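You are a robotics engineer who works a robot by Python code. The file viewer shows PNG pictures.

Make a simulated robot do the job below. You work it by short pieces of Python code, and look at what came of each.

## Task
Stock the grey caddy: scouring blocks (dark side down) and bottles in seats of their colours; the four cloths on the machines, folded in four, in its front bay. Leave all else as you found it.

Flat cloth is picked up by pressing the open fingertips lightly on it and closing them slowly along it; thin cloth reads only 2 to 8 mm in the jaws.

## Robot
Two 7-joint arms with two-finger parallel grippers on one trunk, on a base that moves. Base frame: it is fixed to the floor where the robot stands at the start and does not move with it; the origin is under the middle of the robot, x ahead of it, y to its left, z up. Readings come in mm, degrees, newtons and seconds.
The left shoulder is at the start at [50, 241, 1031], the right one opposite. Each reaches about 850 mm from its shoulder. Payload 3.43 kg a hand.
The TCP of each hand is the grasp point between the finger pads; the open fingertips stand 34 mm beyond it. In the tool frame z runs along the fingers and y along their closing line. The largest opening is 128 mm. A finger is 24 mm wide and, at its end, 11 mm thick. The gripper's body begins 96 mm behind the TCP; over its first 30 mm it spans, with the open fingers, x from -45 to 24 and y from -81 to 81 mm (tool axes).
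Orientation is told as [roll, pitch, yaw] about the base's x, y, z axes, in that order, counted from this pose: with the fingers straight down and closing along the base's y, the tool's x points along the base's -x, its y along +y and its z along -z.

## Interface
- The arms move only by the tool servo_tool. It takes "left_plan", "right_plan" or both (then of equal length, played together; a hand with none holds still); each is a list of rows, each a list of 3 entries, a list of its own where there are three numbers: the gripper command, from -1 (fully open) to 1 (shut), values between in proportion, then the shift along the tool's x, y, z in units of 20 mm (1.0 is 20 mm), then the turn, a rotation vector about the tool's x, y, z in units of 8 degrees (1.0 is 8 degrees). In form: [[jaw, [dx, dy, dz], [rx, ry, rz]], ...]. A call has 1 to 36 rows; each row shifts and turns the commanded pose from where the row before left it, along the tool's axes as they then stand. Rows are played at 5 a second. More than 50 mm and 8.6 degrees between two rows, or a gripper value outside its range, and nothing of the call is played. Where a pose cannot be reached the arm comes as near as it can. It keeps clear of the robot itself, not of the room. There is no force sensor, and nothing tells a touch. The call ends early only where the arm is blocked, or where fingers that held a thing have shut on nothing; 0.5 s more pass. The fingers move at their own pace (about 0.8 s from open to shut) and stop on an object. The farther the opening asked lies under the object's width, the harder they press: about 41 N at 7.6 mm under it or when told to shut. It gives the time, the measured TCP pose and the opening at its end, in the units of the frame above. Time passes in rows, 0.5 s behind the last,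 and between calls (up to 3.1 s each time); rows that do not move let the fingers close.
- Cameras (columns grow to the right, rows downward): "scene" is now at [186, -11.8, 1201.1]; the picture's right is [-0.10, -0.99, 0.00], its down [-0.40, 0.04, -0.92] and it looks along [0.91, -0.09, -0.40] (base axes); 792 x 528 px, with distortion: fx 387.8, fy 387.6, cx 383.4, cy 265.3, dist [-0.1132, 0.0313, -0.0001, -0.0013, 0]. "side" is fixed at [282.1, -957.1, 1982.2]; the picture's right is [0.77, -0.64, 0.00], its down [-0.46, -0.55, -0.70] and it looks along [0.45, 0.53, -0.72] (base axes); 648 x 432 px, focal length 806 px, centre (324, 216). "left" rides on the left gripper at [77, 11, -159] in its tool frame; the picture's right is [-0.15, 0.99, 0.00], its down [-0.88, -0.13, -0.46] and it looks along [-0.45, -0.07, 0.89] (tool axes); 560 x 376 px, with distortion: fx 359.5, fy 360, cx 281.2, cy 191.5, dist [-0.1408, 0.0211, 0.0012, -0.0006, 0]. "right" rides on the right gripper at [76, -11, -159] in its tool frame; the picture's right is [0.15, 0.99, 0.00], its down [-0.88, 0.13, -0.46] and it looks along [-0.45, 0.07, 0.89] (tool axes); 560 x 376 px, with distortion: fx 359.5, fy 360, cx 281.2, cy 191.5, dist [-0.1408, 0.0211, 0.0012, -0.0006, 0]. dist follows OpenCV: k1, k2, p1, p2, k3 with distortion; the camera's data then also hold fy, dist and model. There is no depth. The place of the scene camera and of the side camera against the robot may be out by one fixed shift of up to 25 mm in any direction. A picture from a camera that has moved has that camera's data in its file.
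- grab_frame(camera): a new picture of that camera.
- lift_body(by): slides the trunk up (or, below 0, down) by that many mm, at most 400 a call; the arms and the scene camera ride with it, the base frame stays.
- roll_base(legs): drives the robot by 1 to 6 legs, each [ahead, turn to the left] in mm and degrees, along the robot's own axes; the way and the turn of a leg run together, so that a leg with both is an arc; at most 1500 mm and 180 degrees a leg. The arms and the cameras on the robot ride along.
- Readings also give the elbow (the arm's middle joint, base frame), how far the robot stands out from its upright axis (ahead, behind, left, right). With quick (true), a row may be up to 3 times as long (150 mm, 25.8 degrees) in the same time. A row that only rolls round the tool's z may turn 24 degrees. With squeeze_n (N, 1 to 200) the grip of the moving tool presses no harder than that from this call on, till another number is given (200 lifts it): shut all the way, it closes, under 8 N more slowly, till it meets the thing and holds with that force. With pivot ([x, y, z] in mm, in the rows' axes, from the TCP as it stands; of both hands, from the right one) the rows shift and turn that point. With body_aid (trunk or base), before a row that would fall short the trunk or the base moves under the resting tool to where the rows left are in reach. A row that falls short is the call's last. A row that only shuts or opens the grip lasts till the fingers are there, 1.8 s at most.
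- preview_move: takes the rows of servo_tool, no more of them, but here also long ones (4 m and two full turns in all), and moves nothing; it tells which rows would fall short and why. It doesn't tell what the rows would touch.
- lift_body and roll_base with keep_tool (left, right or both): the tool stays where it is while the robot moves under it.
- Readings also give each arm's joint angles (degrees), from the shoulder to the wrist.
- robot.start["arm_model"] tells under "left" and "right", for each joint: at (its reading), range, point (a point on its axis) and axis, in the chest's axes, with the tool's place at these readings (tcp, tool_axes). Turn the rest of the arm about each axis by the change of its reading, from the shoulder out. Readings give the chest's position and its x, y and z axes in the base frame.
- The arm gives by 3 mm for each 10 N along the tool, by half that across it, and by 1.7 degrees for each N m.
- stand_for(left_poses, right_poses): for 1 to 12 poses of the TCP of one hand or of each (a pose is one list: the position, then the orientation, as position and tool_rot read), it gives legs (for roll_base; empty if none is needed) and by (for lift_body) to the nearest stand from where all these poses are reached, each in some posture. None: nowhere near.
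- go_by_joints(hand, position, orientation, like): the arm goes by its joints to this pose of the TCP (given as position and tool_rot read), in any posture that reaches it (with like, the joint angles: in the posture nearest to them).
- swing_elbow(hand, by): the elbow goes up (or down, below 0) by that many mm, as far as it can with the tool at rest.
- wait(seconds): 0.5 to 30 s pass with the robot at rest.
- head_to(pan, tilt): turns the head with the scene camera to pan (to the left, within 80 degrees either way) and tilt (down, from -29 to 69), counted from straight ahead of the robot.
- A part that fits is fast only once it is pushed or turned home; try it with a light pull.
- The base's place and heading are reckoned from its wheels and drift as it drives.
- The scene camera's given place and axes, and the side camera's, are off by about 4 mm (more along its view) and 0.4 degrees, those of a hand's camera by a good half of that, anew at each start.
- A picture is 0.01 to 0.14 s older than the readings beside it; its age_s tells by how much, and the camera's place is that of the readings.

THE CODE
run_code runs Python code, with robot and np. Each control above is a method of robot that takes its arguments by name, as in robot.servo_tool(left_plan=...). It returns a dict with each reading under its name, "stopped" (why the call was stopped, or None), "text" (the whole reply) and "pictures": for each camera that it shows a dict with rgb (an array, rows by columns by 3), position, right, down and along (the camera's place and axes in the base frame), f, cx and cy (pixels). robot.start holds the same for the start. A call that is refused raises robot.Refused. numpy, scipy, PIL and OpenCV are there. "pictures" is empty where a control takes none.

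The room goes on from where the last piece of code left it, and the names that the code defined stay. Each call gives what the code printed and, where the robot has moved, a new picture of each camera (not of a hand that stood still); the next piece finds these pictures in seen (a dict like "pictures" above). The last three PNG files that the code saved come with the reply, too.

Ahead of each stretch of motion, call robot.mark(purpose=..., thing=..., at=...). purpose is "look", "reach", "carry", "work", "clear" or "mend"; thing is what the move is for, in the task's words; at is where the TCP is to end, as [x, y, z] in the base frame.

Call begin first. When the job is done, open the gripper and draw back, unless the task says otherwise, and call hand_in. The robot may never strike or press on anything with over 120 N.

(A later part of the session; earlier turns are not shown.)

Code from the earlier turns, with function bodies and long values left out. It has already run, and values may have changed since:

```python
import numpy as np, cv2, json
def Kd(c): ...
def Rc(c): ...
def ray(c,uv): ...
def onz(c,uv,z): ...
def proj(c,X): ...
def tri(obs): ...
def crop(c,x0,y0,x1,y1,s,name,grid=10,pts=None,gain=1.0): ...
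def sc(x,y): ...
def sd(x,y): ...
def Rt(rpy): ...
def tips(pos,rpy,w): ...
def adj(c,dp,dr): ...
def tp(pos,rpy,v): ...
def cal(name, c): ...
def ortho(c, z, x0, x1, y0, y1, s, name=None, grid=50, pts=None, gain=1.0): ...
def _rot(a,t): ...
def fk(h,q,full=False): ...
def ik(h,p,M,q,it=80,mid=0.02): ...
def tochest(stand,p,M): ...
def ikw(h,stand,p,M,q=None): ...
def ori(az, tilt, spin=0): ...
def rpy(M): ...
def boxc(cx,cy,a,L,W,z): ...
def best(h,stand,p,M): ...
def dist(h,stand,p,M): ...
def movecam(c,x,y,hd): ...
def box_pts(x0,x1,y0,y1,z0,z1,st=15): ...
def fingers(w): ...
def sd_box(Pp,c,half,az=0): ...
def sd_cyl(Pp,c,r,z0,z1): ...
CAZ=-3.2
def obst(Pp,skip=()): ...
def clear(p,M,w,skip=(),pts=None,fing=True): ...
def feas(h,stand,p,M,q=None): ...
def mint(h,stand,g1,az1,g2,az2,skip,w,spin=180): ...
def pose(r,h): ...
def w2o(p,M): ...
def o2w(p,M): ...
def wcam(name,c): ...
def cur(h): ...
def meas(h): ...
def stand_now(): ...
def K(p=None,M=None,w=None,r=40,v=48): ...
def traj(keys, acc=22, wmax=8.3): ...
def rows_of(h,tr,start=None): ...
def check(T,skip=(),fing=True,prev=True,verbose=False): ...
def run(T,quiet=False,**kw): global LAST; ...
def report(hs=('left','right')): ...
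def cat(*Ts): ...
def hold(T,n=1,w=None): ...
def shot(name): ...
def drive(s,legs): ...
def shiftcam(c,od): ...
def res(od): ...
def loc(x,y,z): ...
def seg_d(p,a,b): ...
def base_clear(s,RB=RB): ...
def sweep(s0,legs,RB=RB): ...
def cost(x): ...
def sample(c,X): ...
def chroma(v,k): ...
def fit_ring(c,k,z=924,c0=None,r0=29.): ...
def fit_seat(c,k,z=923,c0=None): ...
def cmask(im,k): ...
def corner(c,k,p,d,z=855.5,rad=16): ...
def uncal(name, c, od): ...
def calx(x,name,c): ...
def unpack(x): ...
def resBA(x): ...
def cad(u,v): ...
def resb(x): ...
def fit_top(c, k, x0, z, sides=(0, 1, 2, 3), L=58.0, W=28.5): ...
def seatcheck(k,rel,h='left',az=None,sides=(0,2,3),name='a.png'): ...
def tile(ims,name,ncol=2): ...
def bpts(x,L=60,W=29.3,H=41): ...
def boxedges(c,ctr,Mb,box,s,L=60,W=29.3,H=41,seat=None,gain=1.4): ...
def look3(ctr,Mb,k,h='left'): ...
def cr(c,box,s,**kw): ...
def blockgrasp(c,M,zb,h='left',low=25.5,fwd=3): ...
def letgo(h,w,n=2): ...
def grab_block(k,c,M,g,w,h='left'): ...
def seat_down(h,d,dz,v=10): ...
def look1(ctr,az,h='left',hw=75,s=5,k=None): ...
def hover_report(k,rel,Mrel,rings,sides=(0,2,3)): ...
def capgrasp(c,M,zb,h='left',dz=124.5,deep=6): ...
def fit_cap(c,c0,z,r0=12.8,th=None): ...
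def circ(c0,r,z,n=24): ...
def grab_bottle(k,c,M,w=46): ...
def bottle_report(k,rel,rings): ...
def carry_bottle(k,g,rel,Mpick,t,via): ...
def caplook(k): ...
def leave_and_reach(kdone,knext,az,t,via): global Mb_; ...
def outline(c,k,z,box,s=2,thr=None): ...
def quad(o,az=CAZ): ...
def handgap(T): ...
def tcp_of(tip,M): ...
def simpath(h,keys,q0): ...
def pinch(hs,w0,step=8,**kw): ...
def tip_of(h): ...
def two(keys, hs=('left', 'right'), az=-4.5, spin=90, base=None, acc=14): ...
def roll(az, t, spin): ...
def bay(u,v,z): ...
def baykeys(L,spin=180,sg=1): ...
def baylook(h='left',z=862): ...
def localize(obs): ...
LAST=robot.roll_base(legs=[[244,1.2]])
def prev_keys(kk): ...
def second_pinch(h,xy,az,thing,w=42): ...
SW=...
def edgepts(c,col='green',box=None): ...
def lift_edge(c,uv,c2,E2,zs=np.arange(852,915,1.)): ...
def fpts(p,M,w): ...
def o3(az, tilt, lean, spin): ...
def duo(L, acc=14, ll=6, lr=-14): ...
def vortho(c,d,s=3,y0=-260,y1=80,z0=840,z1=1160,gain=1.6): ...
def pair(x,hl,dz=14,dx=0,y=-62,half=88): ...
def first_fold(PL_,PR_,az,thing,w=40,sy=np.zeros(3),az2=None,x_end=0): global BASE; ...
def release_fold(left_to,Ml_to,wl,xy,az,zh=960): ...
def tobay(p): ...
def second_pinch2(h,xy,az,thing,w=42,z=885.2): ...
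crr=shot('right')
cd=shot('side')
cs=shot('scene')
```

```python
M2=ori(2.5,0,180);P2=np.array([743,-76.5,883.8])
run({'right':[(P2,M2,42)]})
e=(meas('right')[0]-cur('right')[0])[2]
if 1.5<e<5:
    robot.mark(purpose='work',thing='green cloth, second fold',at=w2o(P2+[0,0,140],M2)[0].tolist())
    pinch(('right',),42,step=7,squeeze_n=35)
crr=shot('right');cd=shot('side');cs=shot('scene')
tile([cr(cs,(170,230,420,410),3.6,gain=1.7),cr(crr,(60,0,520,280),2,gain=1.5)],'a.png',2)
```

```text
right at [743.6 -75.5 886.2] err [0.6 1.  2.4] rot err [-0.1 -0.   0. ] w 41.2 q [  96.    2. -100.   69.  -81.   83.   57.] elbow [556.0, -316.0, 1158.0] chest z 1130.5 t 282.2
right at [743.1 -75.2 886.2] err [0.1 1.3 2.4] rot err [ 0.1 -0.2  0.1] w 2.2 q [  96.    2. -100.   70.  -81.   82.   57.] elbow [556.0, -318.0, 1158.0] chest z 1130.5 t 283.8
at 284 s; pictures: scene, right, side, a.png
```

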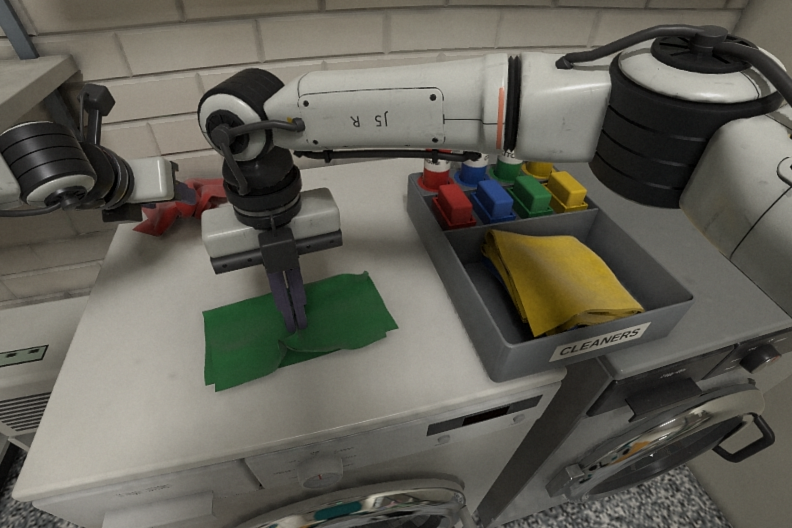

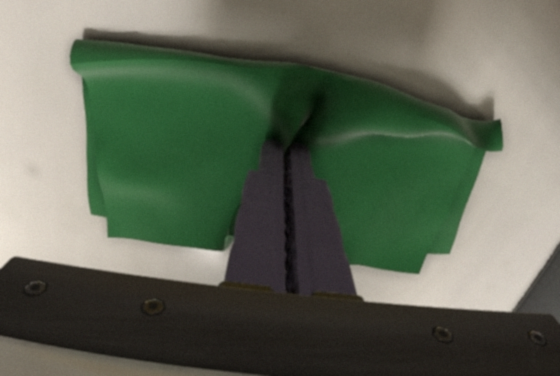

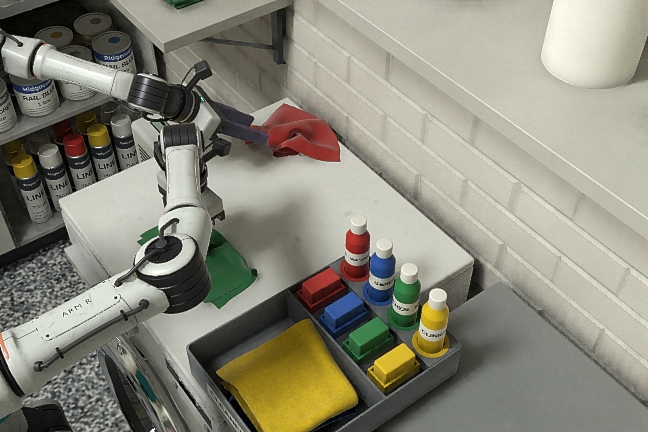

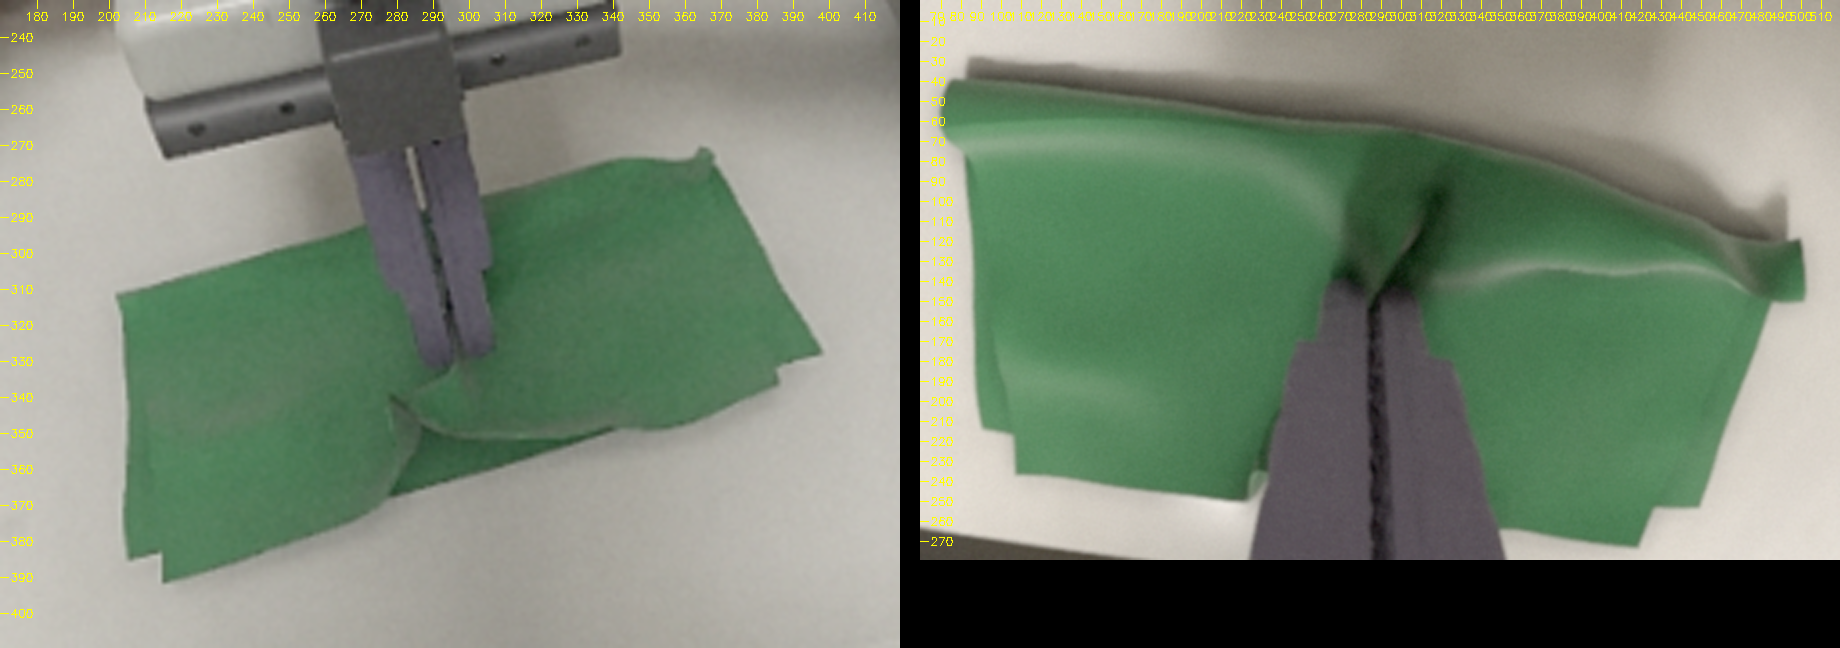

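```python
robot.mark(purpose='mend',thing='green cloth, only one layer caught',at=w2o(np.array([786,-76,912.]),M2)[0].tolist())
run({'right':[(P2,M2,w) for w in (14,22,30,37,43,43)]})
T=traj({'right':[K(P2+[4,0,26],M2,w=43,r=14,v=22),K([786,-75.5,914],M2,w=50,v=26)]})
run(T)
crr=shot('right');cd=shot('side');cs=shot('scene')
tile([ortho(c,856,650,840,-230,80,2.6,gain=1.5,pts=fpts(np.array([786,-75.5,886]),M2,50)) for c in (cs,crr,cd)],'a.png',2)
```

```text
right at [743.2 -75.2 886.2] err [0.2 1.3 2.4] rot err [ 0.1 -0.2  0.1] w 43.2 q [  96.    2. -100.   70.  -81.   82.   57.] elbow [556.0, -318.0, 1158.0] chest z 1130.5 t 291.0
right at [785.8 -74.4 914.8] err [-0.2  1.1  0.8] rot err [ 0.2 -0.1  0.1] w 50.5 q [ 97.  -4. -98.  53. -79.  87.  47.] elbow [557.0, -285.0, 1163.0] chest z 1130.5 t 292.4
at 292 s; pictures: scene, right, side, a.png
```

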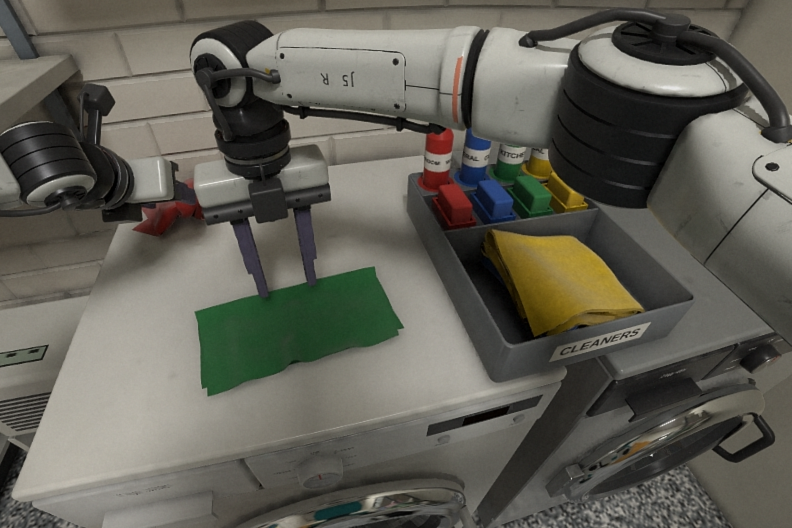

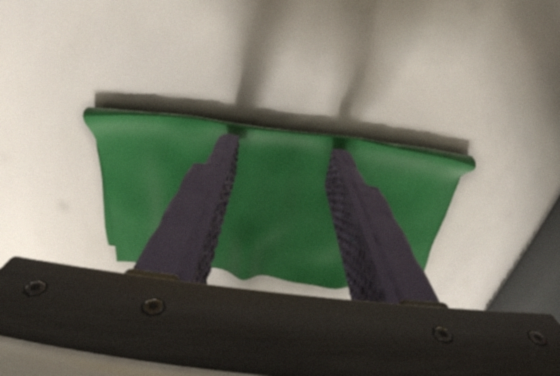

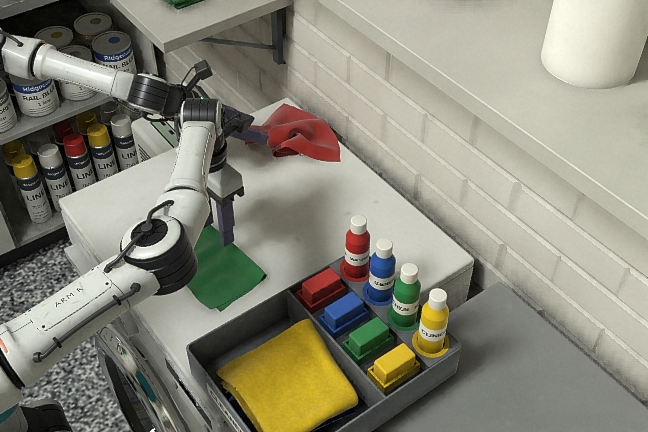

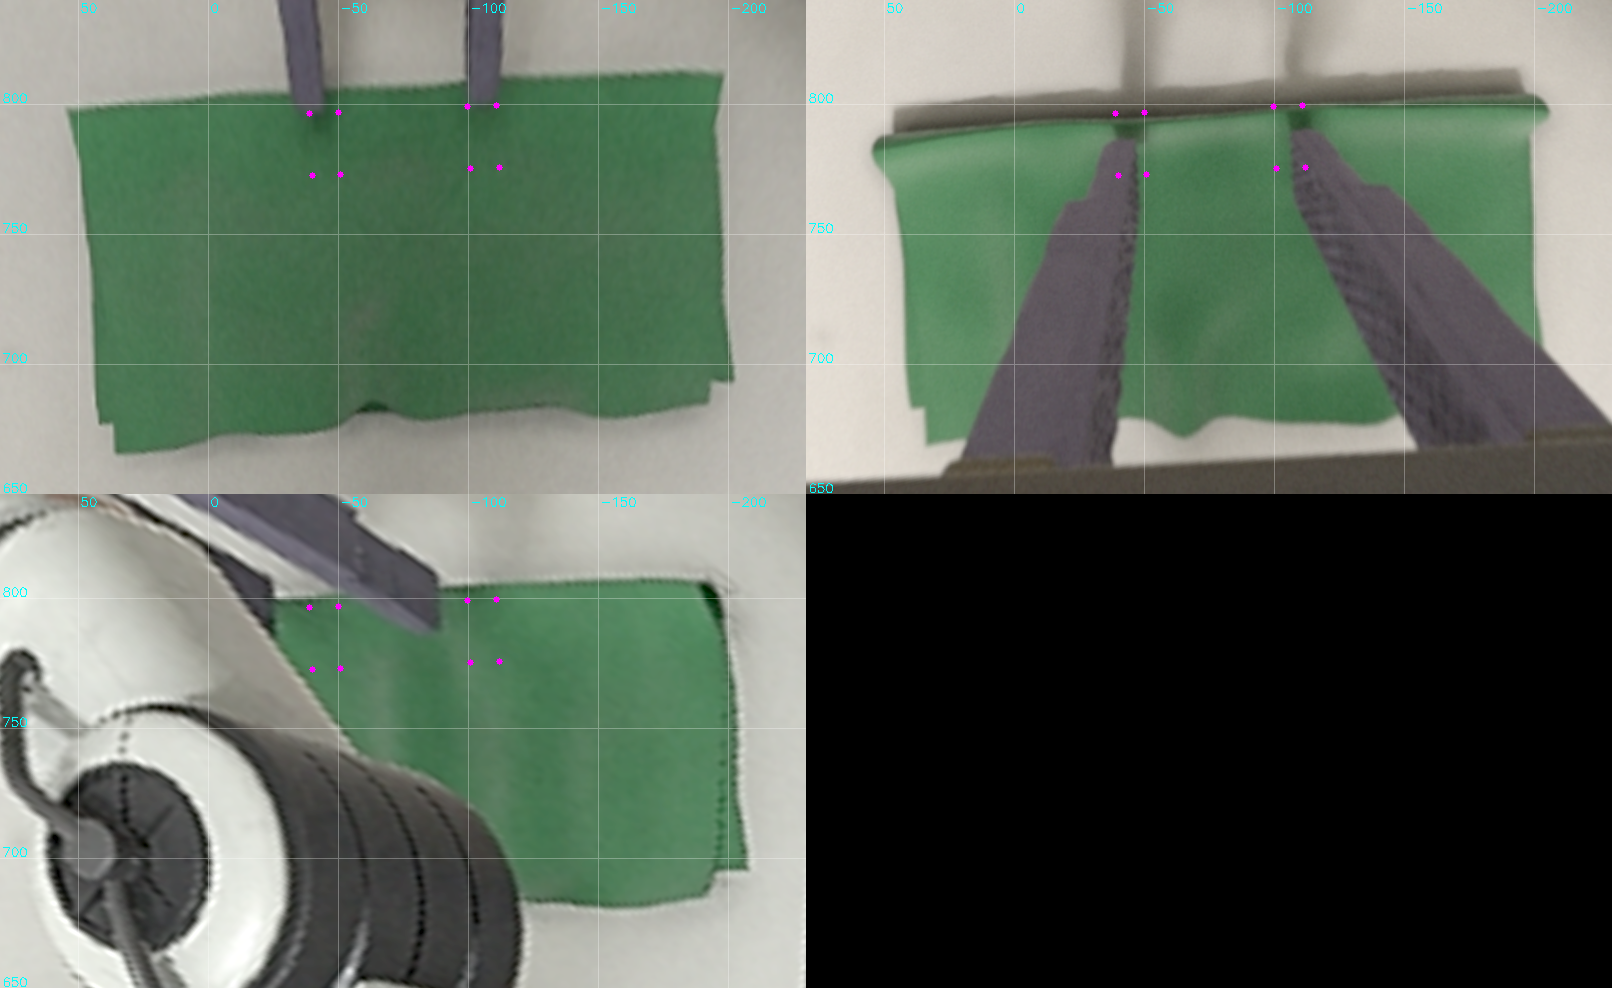

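```python
M2=ori(3.5,0,180);P2=np.array([790,-78,884.2])
T=traj({'right':[K(P2+[0,0,16],M2,w=50,r=8,v=16),K(P2,M2,w=50,v=8)]})
robot.mark(purpose='reach',thing='green cloth, middle of the fold',at=w2o(P2,M2)[0].tolist());run(T)
e=(meas('right')[0]-cur('right')[0])[2]
if 1.3<e<5:
    robot.mark(purpose='work',thing='green cloth, second fold',at=w2o(P2+[0,0,140],M2)[0].tolist())
    pinch(('right',),50,step=7,squeeze_n=35)
crr=shot('right');cd=shot('side');cs=shot('scene')
tile([cr(cs,(170,230,420,410),3.6,gain=1.7),cr(crr,(60,60,520,340),2,gain=1.5),cr(cd,(160,190,300,320),5,gain=1.6)],'a.png',2)
```

```text
right at [790.7 -77.  886.3] err [0.7 1.  2.1] rot err [-0.3 -0.  -0.1] w 50.5 q [  94.   -5. -100.   51.  -81.   85.   45.] elbow [558.0, -280.0, 1148.0] chest z 1130.5 t 293.5
right at [790.1 -76.7 886.8] err [0.1 1.3 2.6] rot err [-0.1 -0.  -0.2] w 3.5 q [  94.   -4. -100.   52.  -81.   85.   45.] elbow [558.0, -281.0, 1148.0] chest z 1130.5 t 295.7
at 296 s; pictures: scene, right, side, a.png
```

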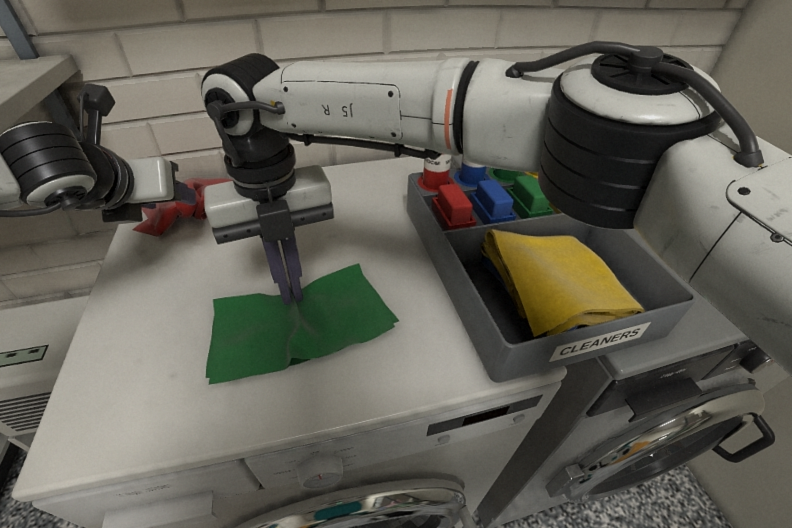

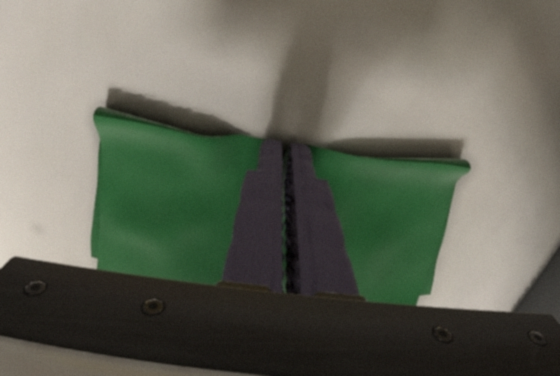

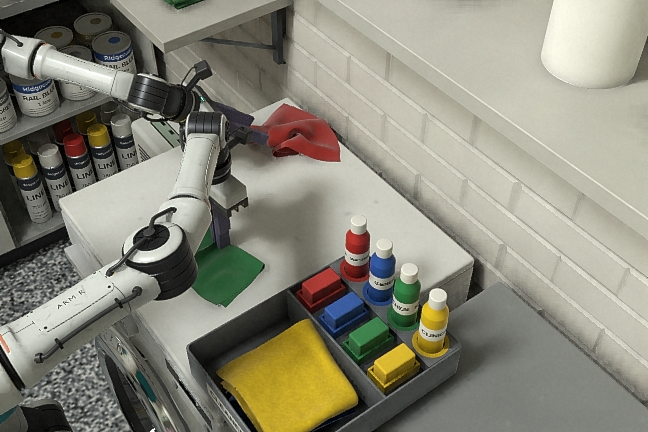

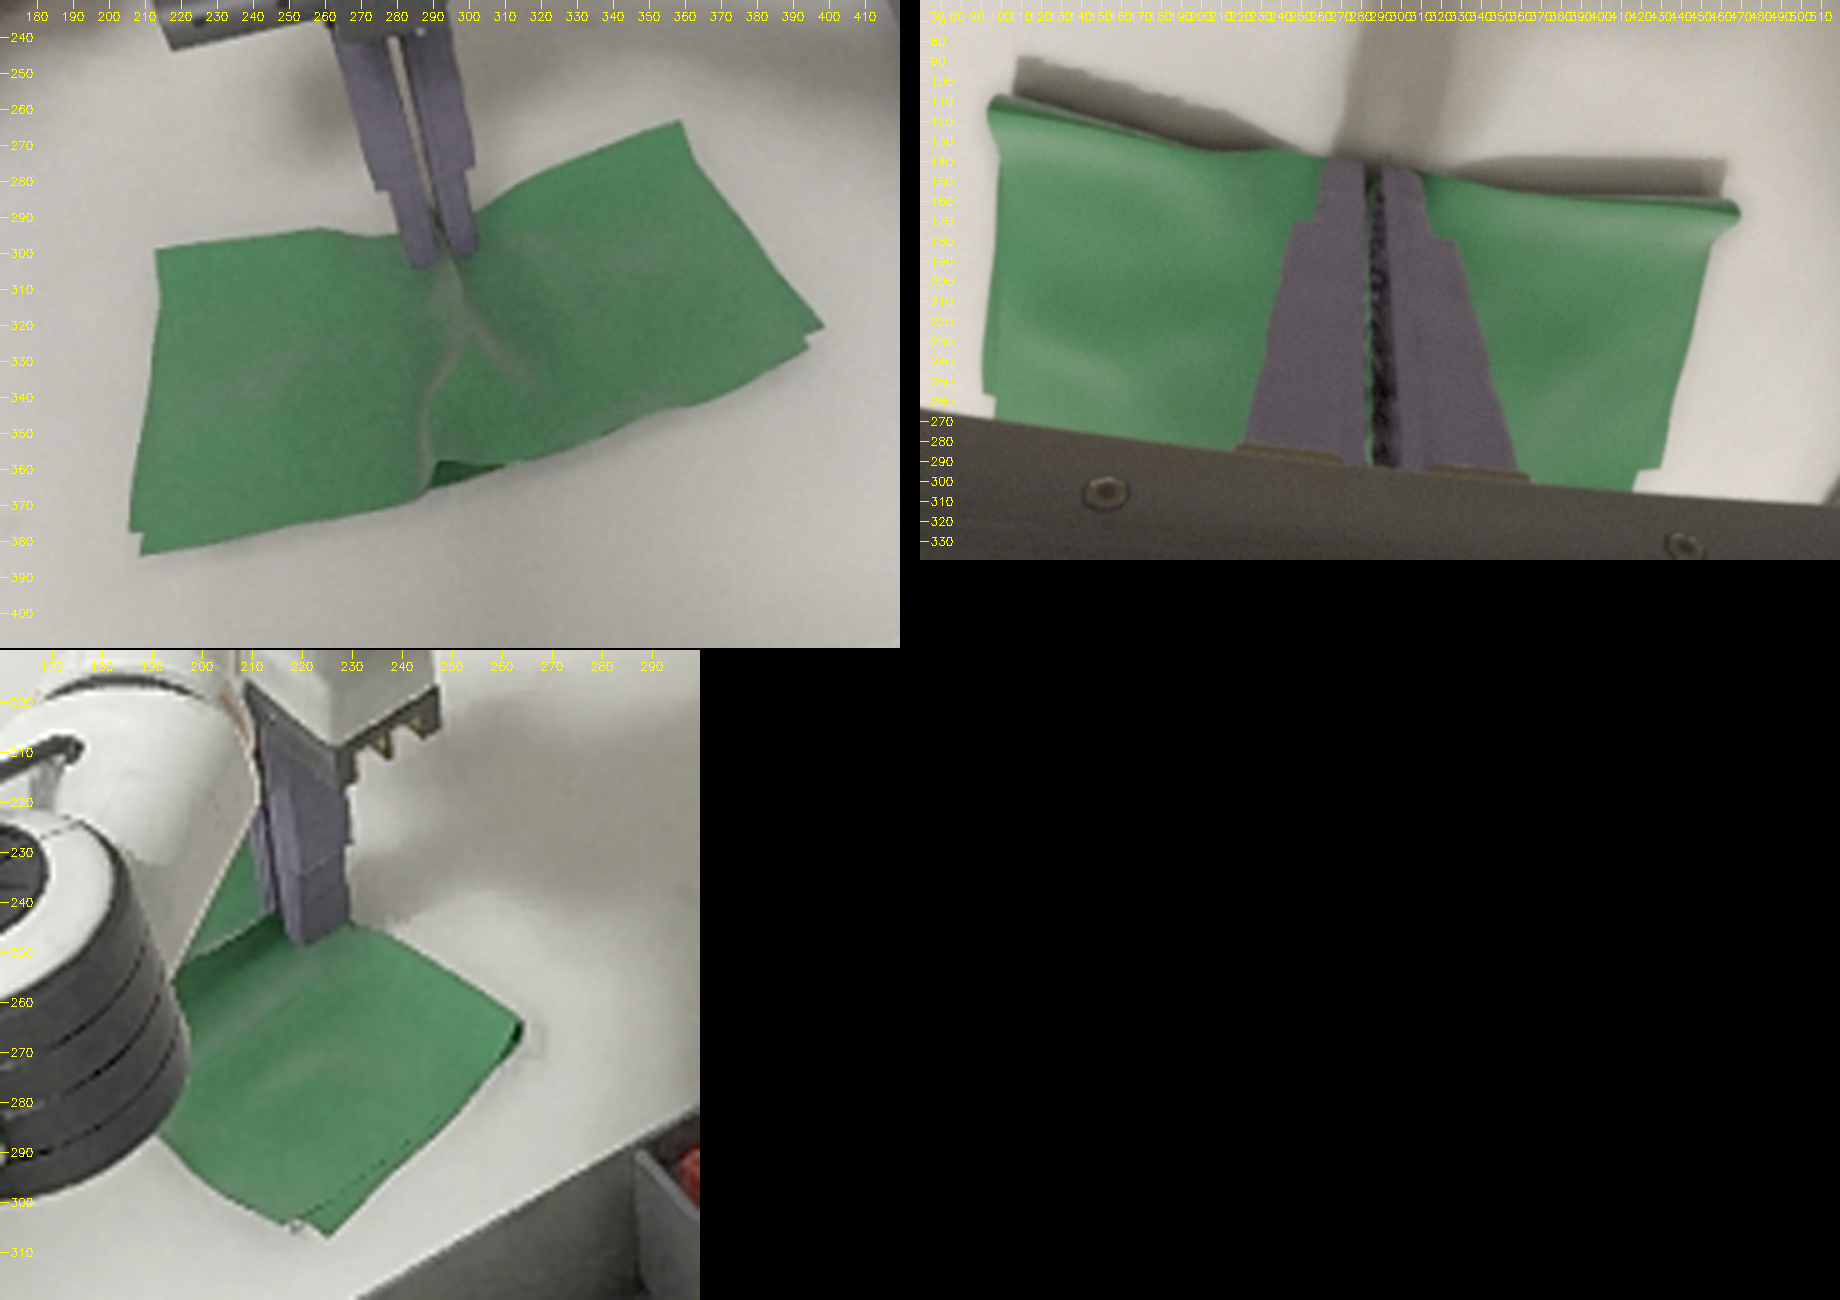

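```python
b=tip_of('right');Mq=ori(0,22,180)
Ma=ori(3,8,180)
T=traj({'right':[K(tcp_of(b+[-4,0,70],Ma),Ma,r=40,v=20),K(tcp_of([762,-128,1022],Mq),Mq,v=22)]},acc=10)
check(T)
robot.mark(purpose='work',thing='green cloth, second fold',at=w2o(T['right'][-1][0],Mq)[0].tolist())
run(T)
```

```text
right 11 rows; clearance (5.8, 'table', 0) ik err 0.0 q end [115.  17. -96.  93. -86.  83.  68.] min elbow 54
every row is in reach
right at [ 749.6 -127.  1054.7] err [0.3 1.  1.2] rot err [-0.2 -0.1  0. ] w 3.2 q [115.  17. -95.  92. -86.  83.  68.] elbow [511.0, -392.0, 1258.0] chest z 1131.0 t 298.4
at 298 s; pictures: scene, right, side
```

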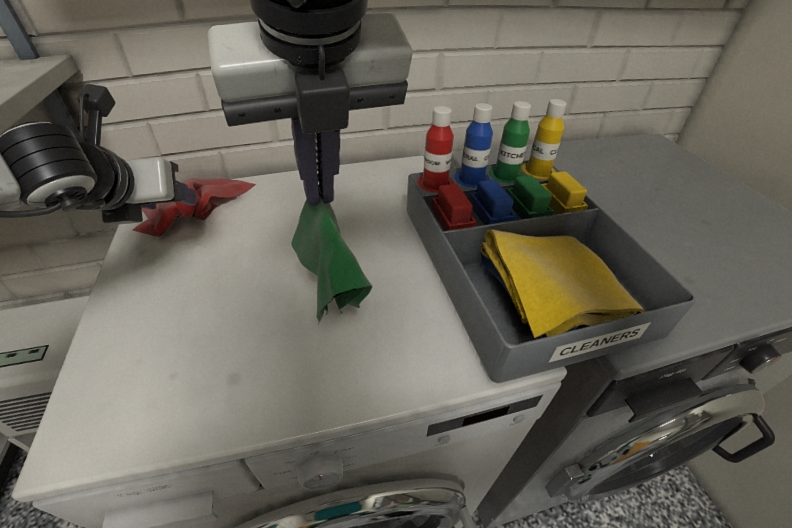

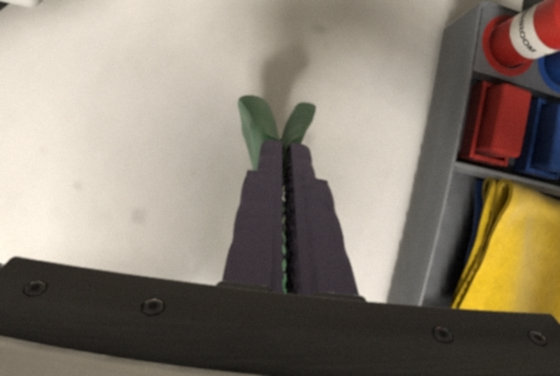

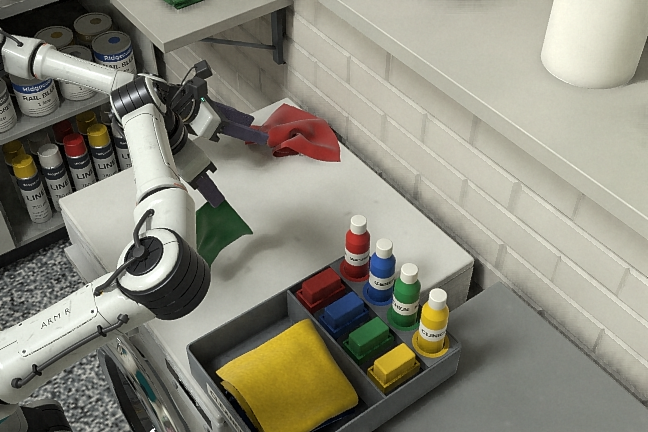

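```python
crr=shot('right');cd=shot('side');cs=shot('scene')
tile([cr(cs,(230,130,430,350),4.2,gain=1.9),cr(crr,(160,60,420,300),3.4,gain=1.7),cr(cd,(170,170,290,300),6,gain=1.6)],'a.png',2)
```

```text
at 299 s; pictures: a.png
```

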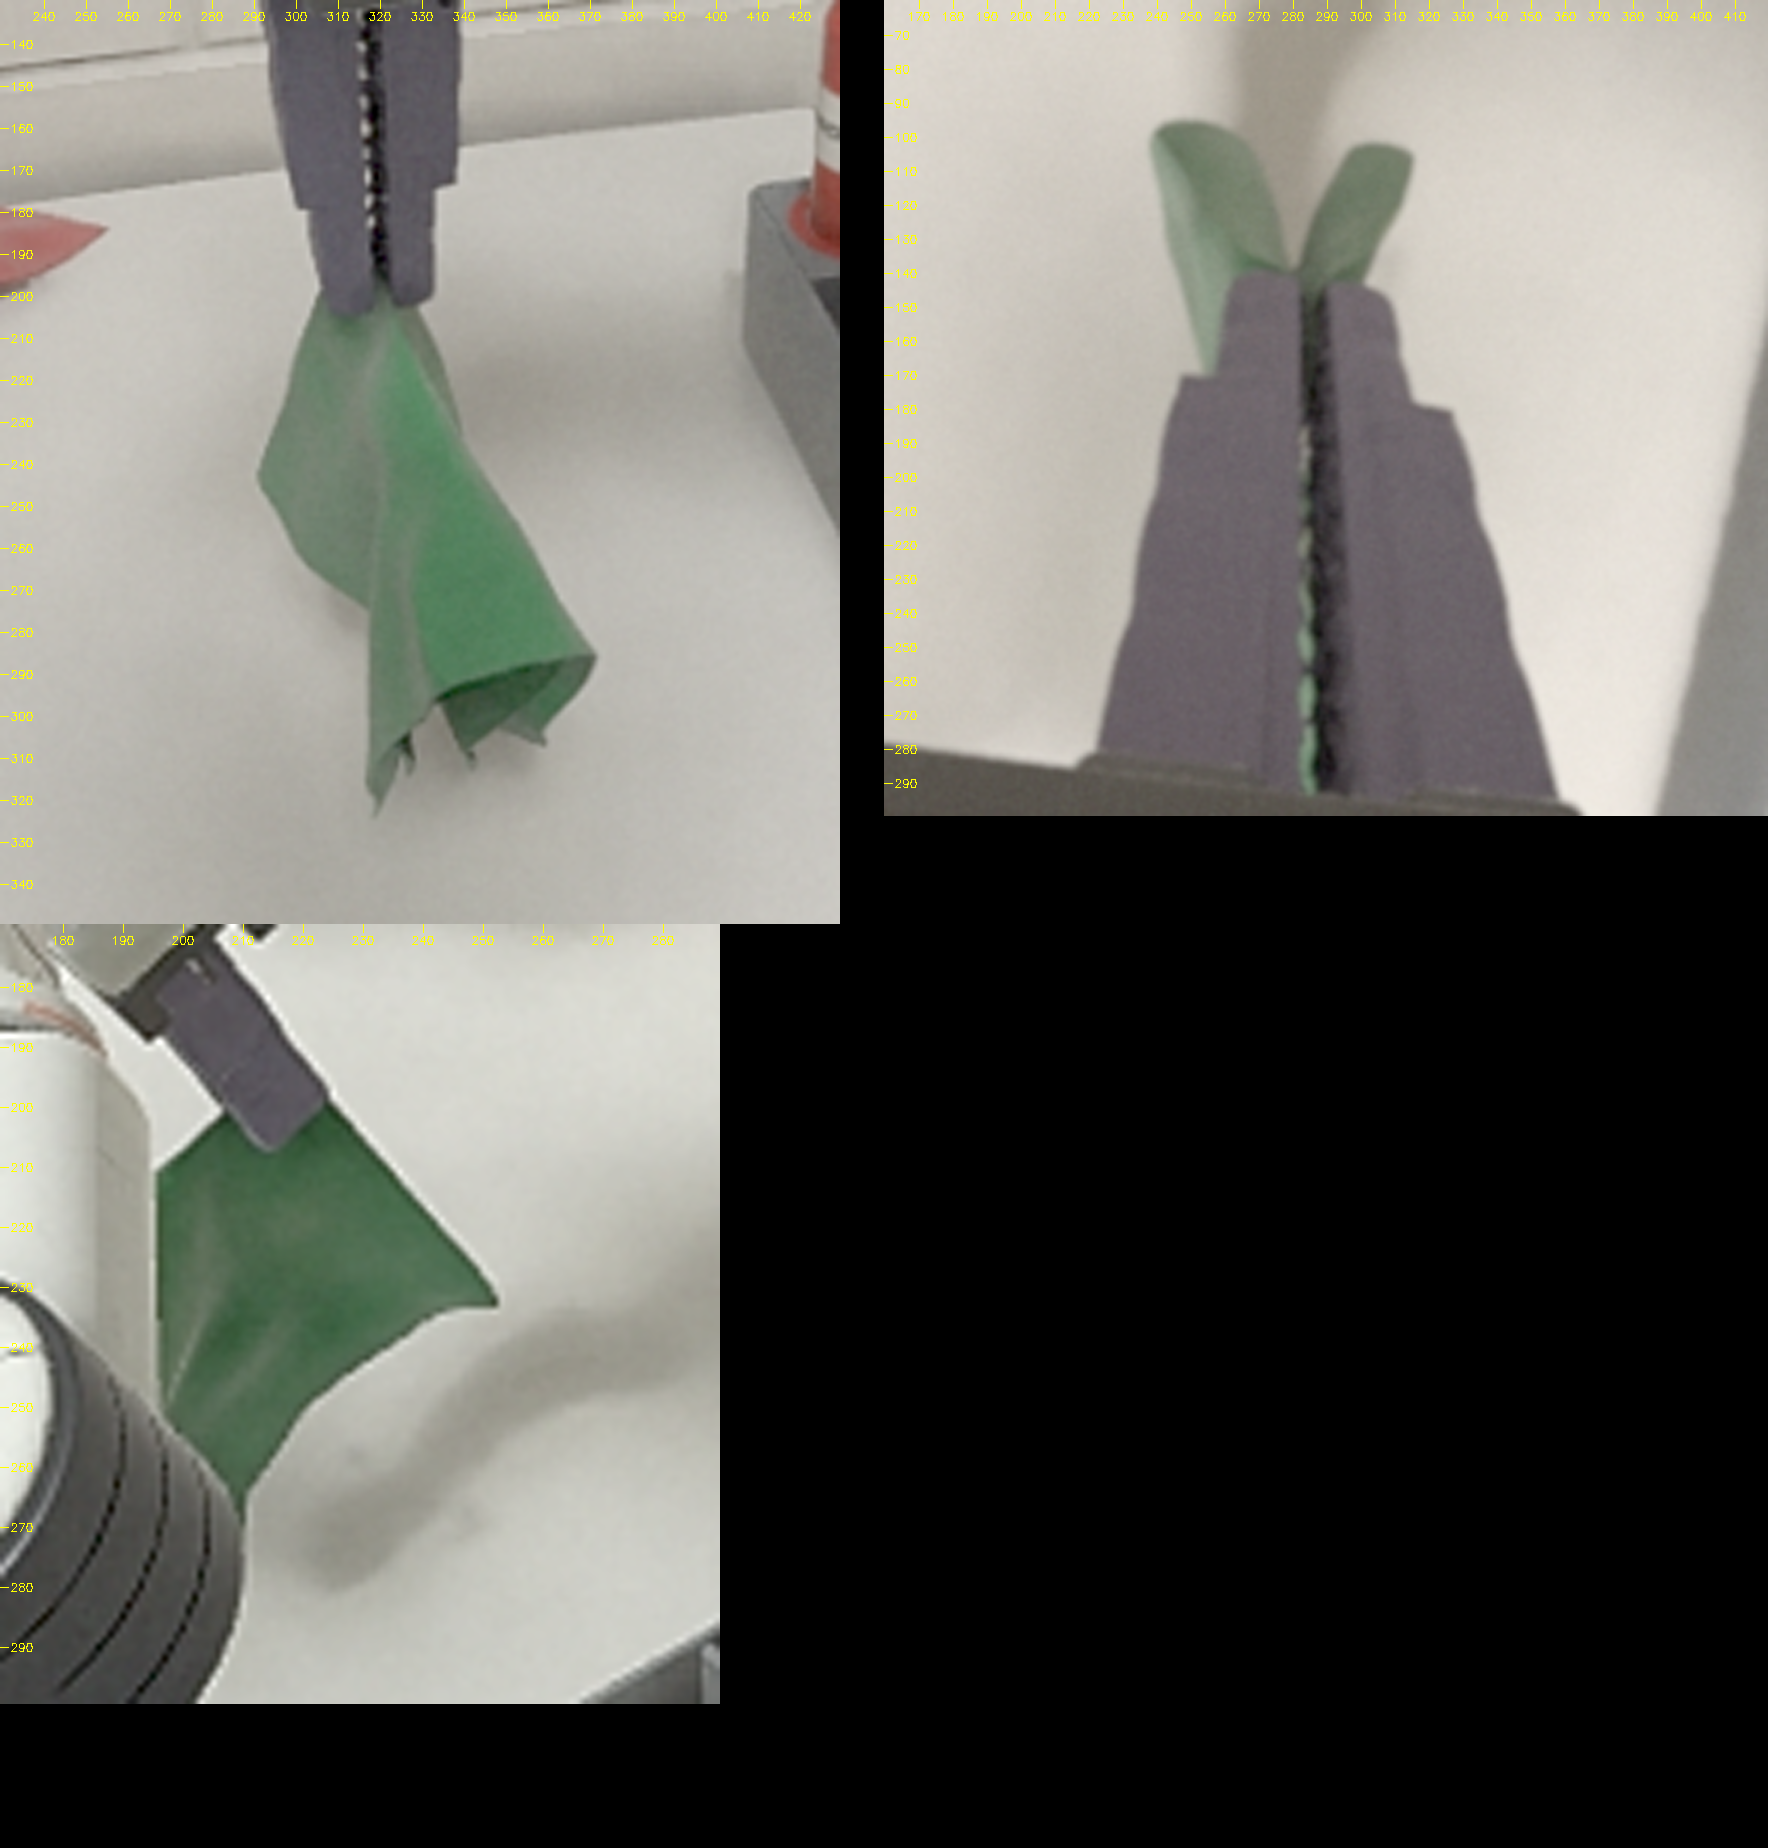

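```python
def bk(L):
    keys=[]
    for u,v,z,ti,le,r,vv in L:
        M=o3(CAZ,ti,le,180);keys.append(K(tcp_of(bay(u,v,z),M),M,r=r,v=vv))
    return keys
T=traj({'right':bk([(30,165,1086,32,0,50,34),(16,-165,1088,35,0,50,40),(14,-212,1014,35,2,20,20)])},acc=9)
check(T)
T3=None
robot.mark(purpose='carry',thing='green cloth, to the front bay',at=w2o(tcp_of(bay(44,15,914),ori(CAZ,0,180)),ori(CAZ,0,180))[0].tolist())
run(T)
```

```text
right 19 rows; clearance (110.9, 'caddyR', 18) ik err 0.0 q end [108.  90. -89. 101. -93.  74.   8.] min elbow 94
every row is in reach
right at [ 664.5 -616.7 1043.7] err [0.  0.2 1.9] rot err [0.  0.2 0.2] w 3.2 q [113.  90. -94. 100. -92.  75.   7.] elbow [228.0, -595.0, 1138.0] chest z 1131.0 t 303.3
at 303 s; pictures: scene, right, side
```

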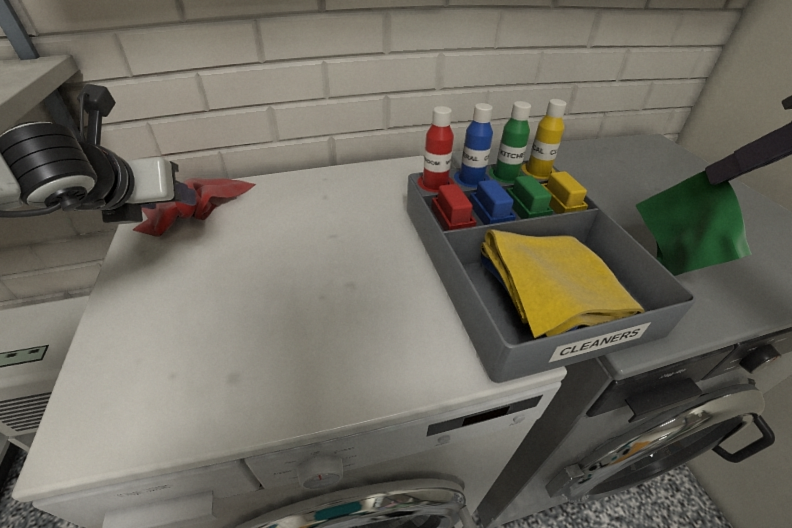

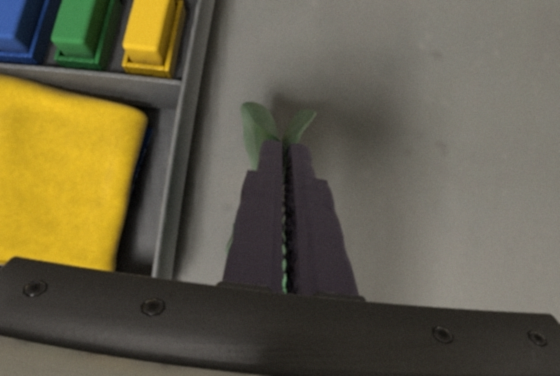

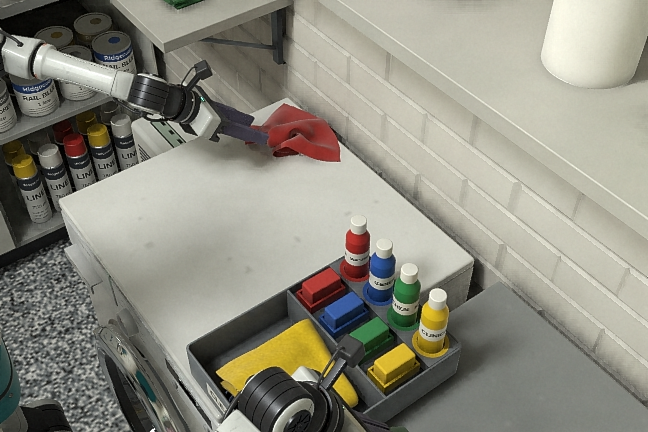

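```python
crr=shot('right');cd=shot('side');cs=shot('scene')
tile([cr(cs,(560,100,792,340),3.8,gain=1.9),cr(crr,(0,0,560,376),1.7,gain=1.7),cr(cd,(280,280,470,432),4.6,gain=1.6)],'a.png',2)
```

```text
at 304 s; pictures: a.png
```

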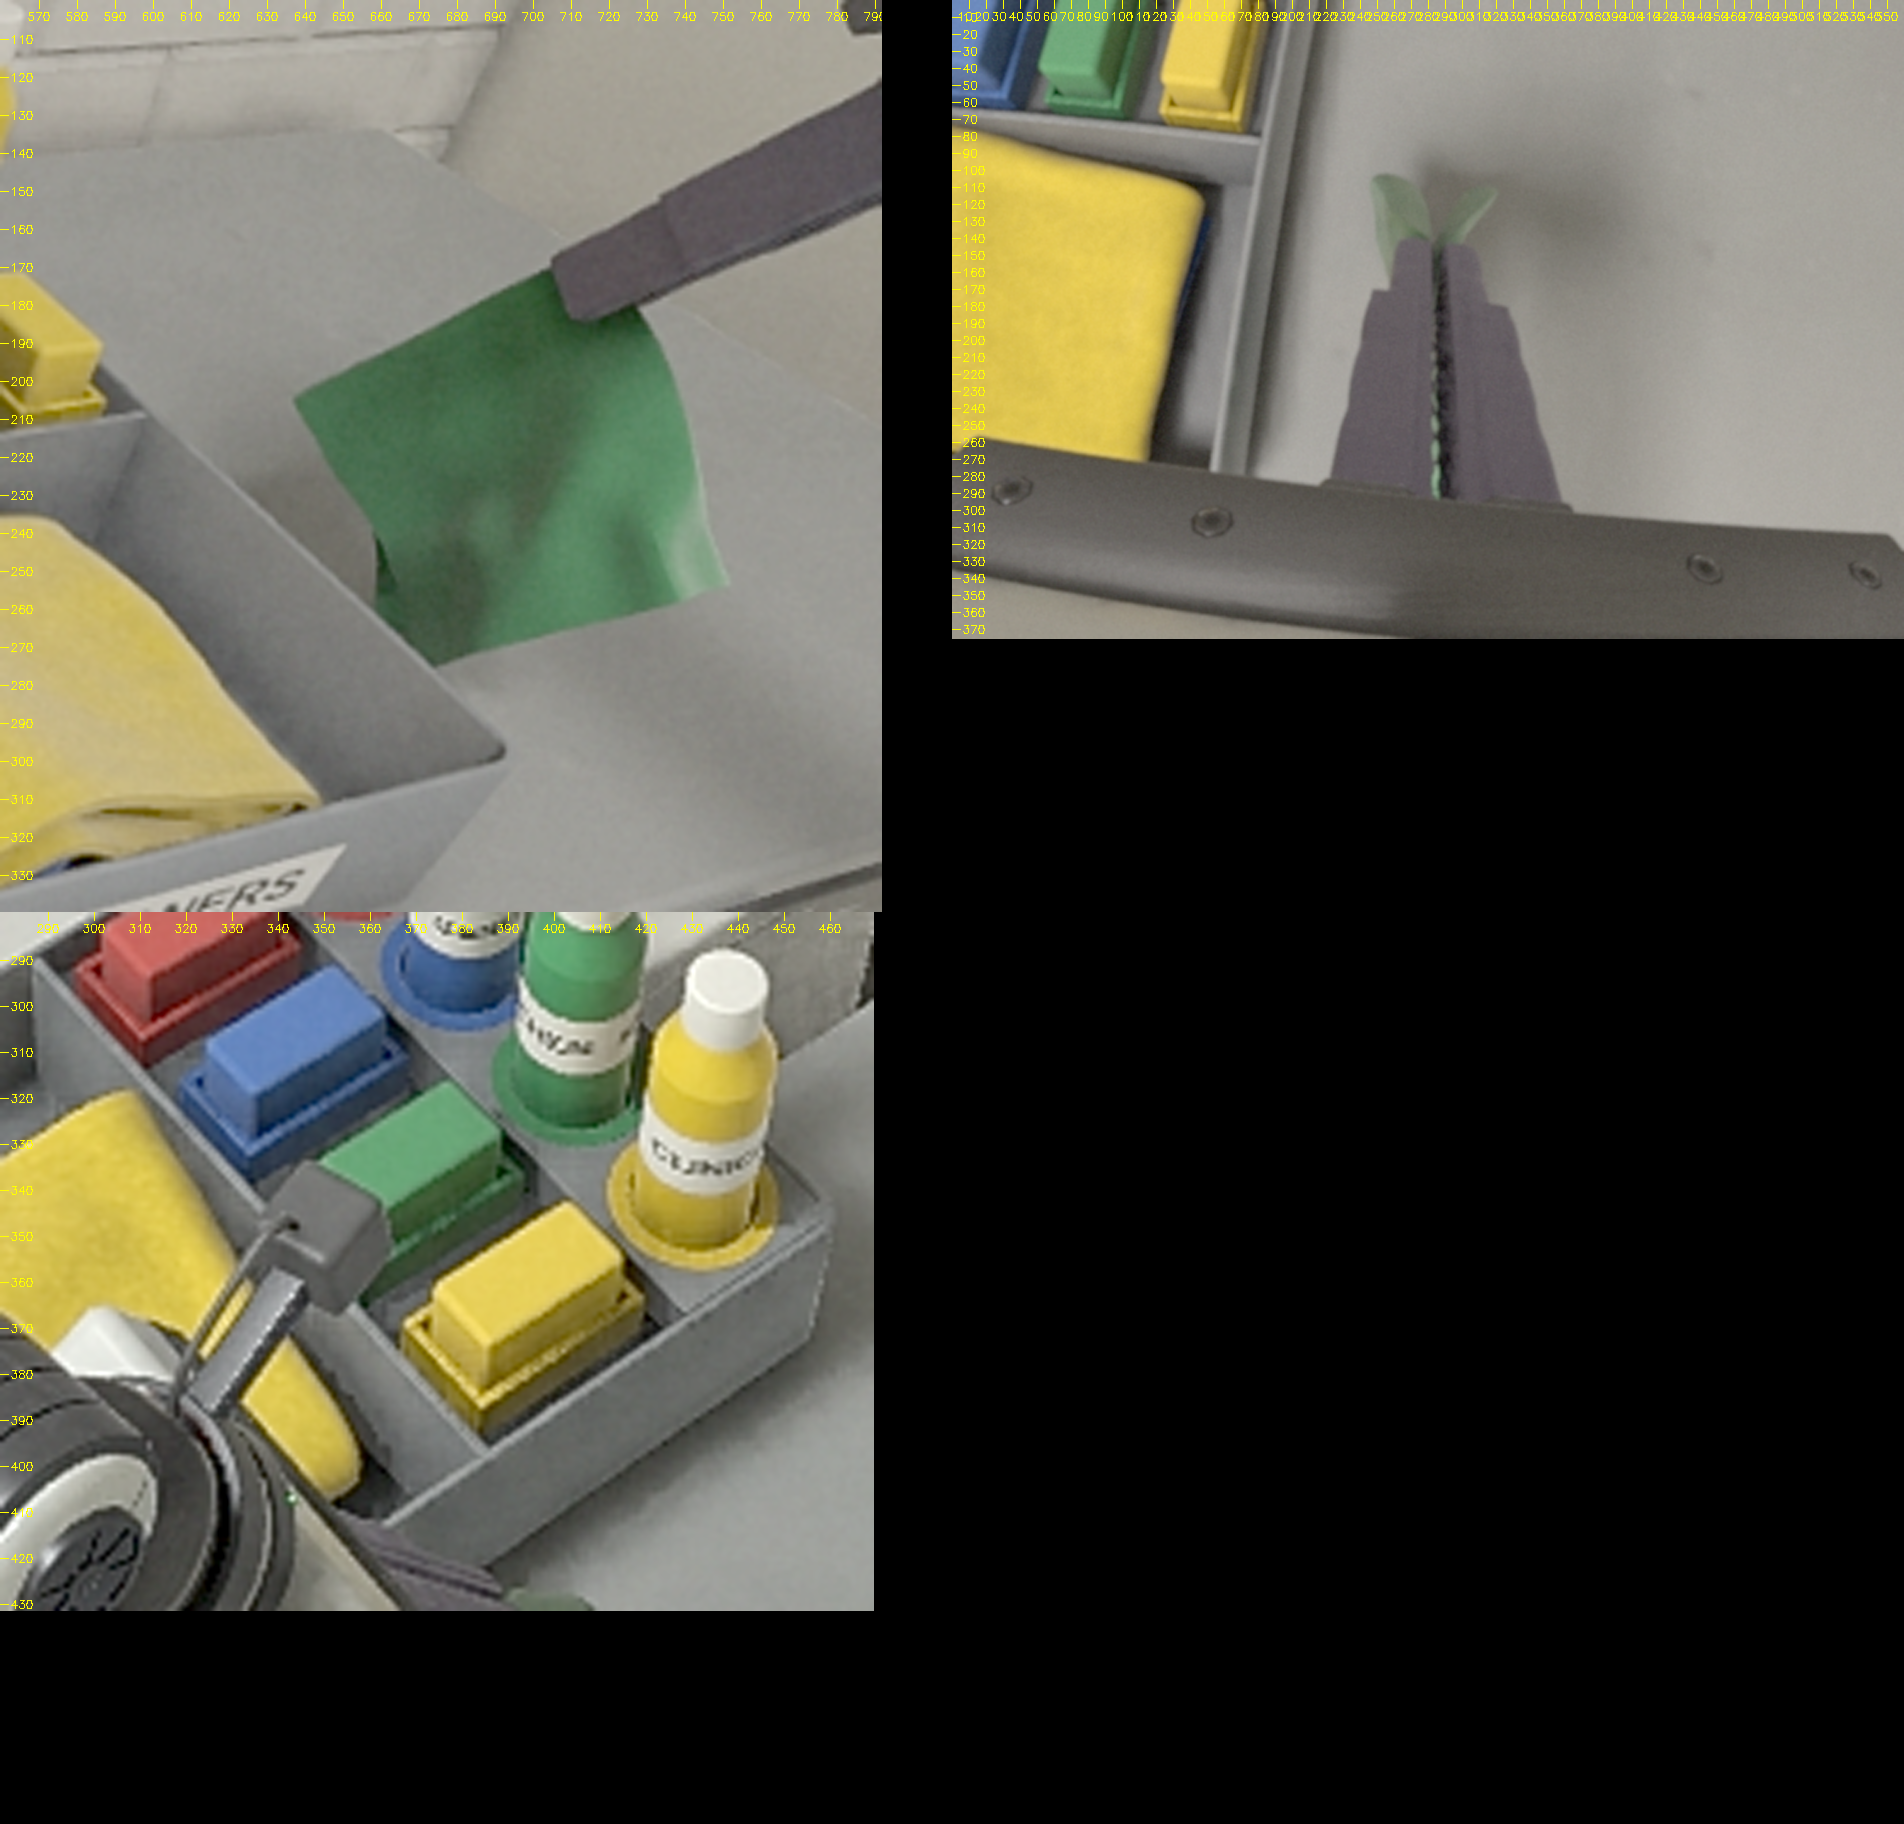

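```python
T=traj({'right':bk([(15,-130,996,35,6,40,22),(20,-88,980,33,12,30,20),(31,-52,948,23,17,20,18)])},acc=10)
check(T)
run(T)
crr=shot('right');cd=shot('side');cs=shot('scene')
tile([cr(cs,(480,140,760,370),3.3,gain=1.9),cr(crr,(0,0,560,376),1.7,gain=1.7),cr(cd,(200,260,430,432),4,gain=1.6)],'a.png',2)
```

```text
right 11 rows; clearance (54.2, 'caddyback', 10) ik err 0.0 q end [ 102.   63.  -94.  115. -110.   92.   50.] min elbow 103
every row is in reach
right at [ 698.  -448.8  978.9] err [0.3 0.9 1. ] rot err [-0.2 -0.2 -0.1] w 3.2 q [ 112.   62. -106.  115. -108.   87.   52.] elbow [367.0, -566.0, 1187.0] chest z 1130.3 t 307.0
at 307 s; pictures: scene, right, side, a.png
```

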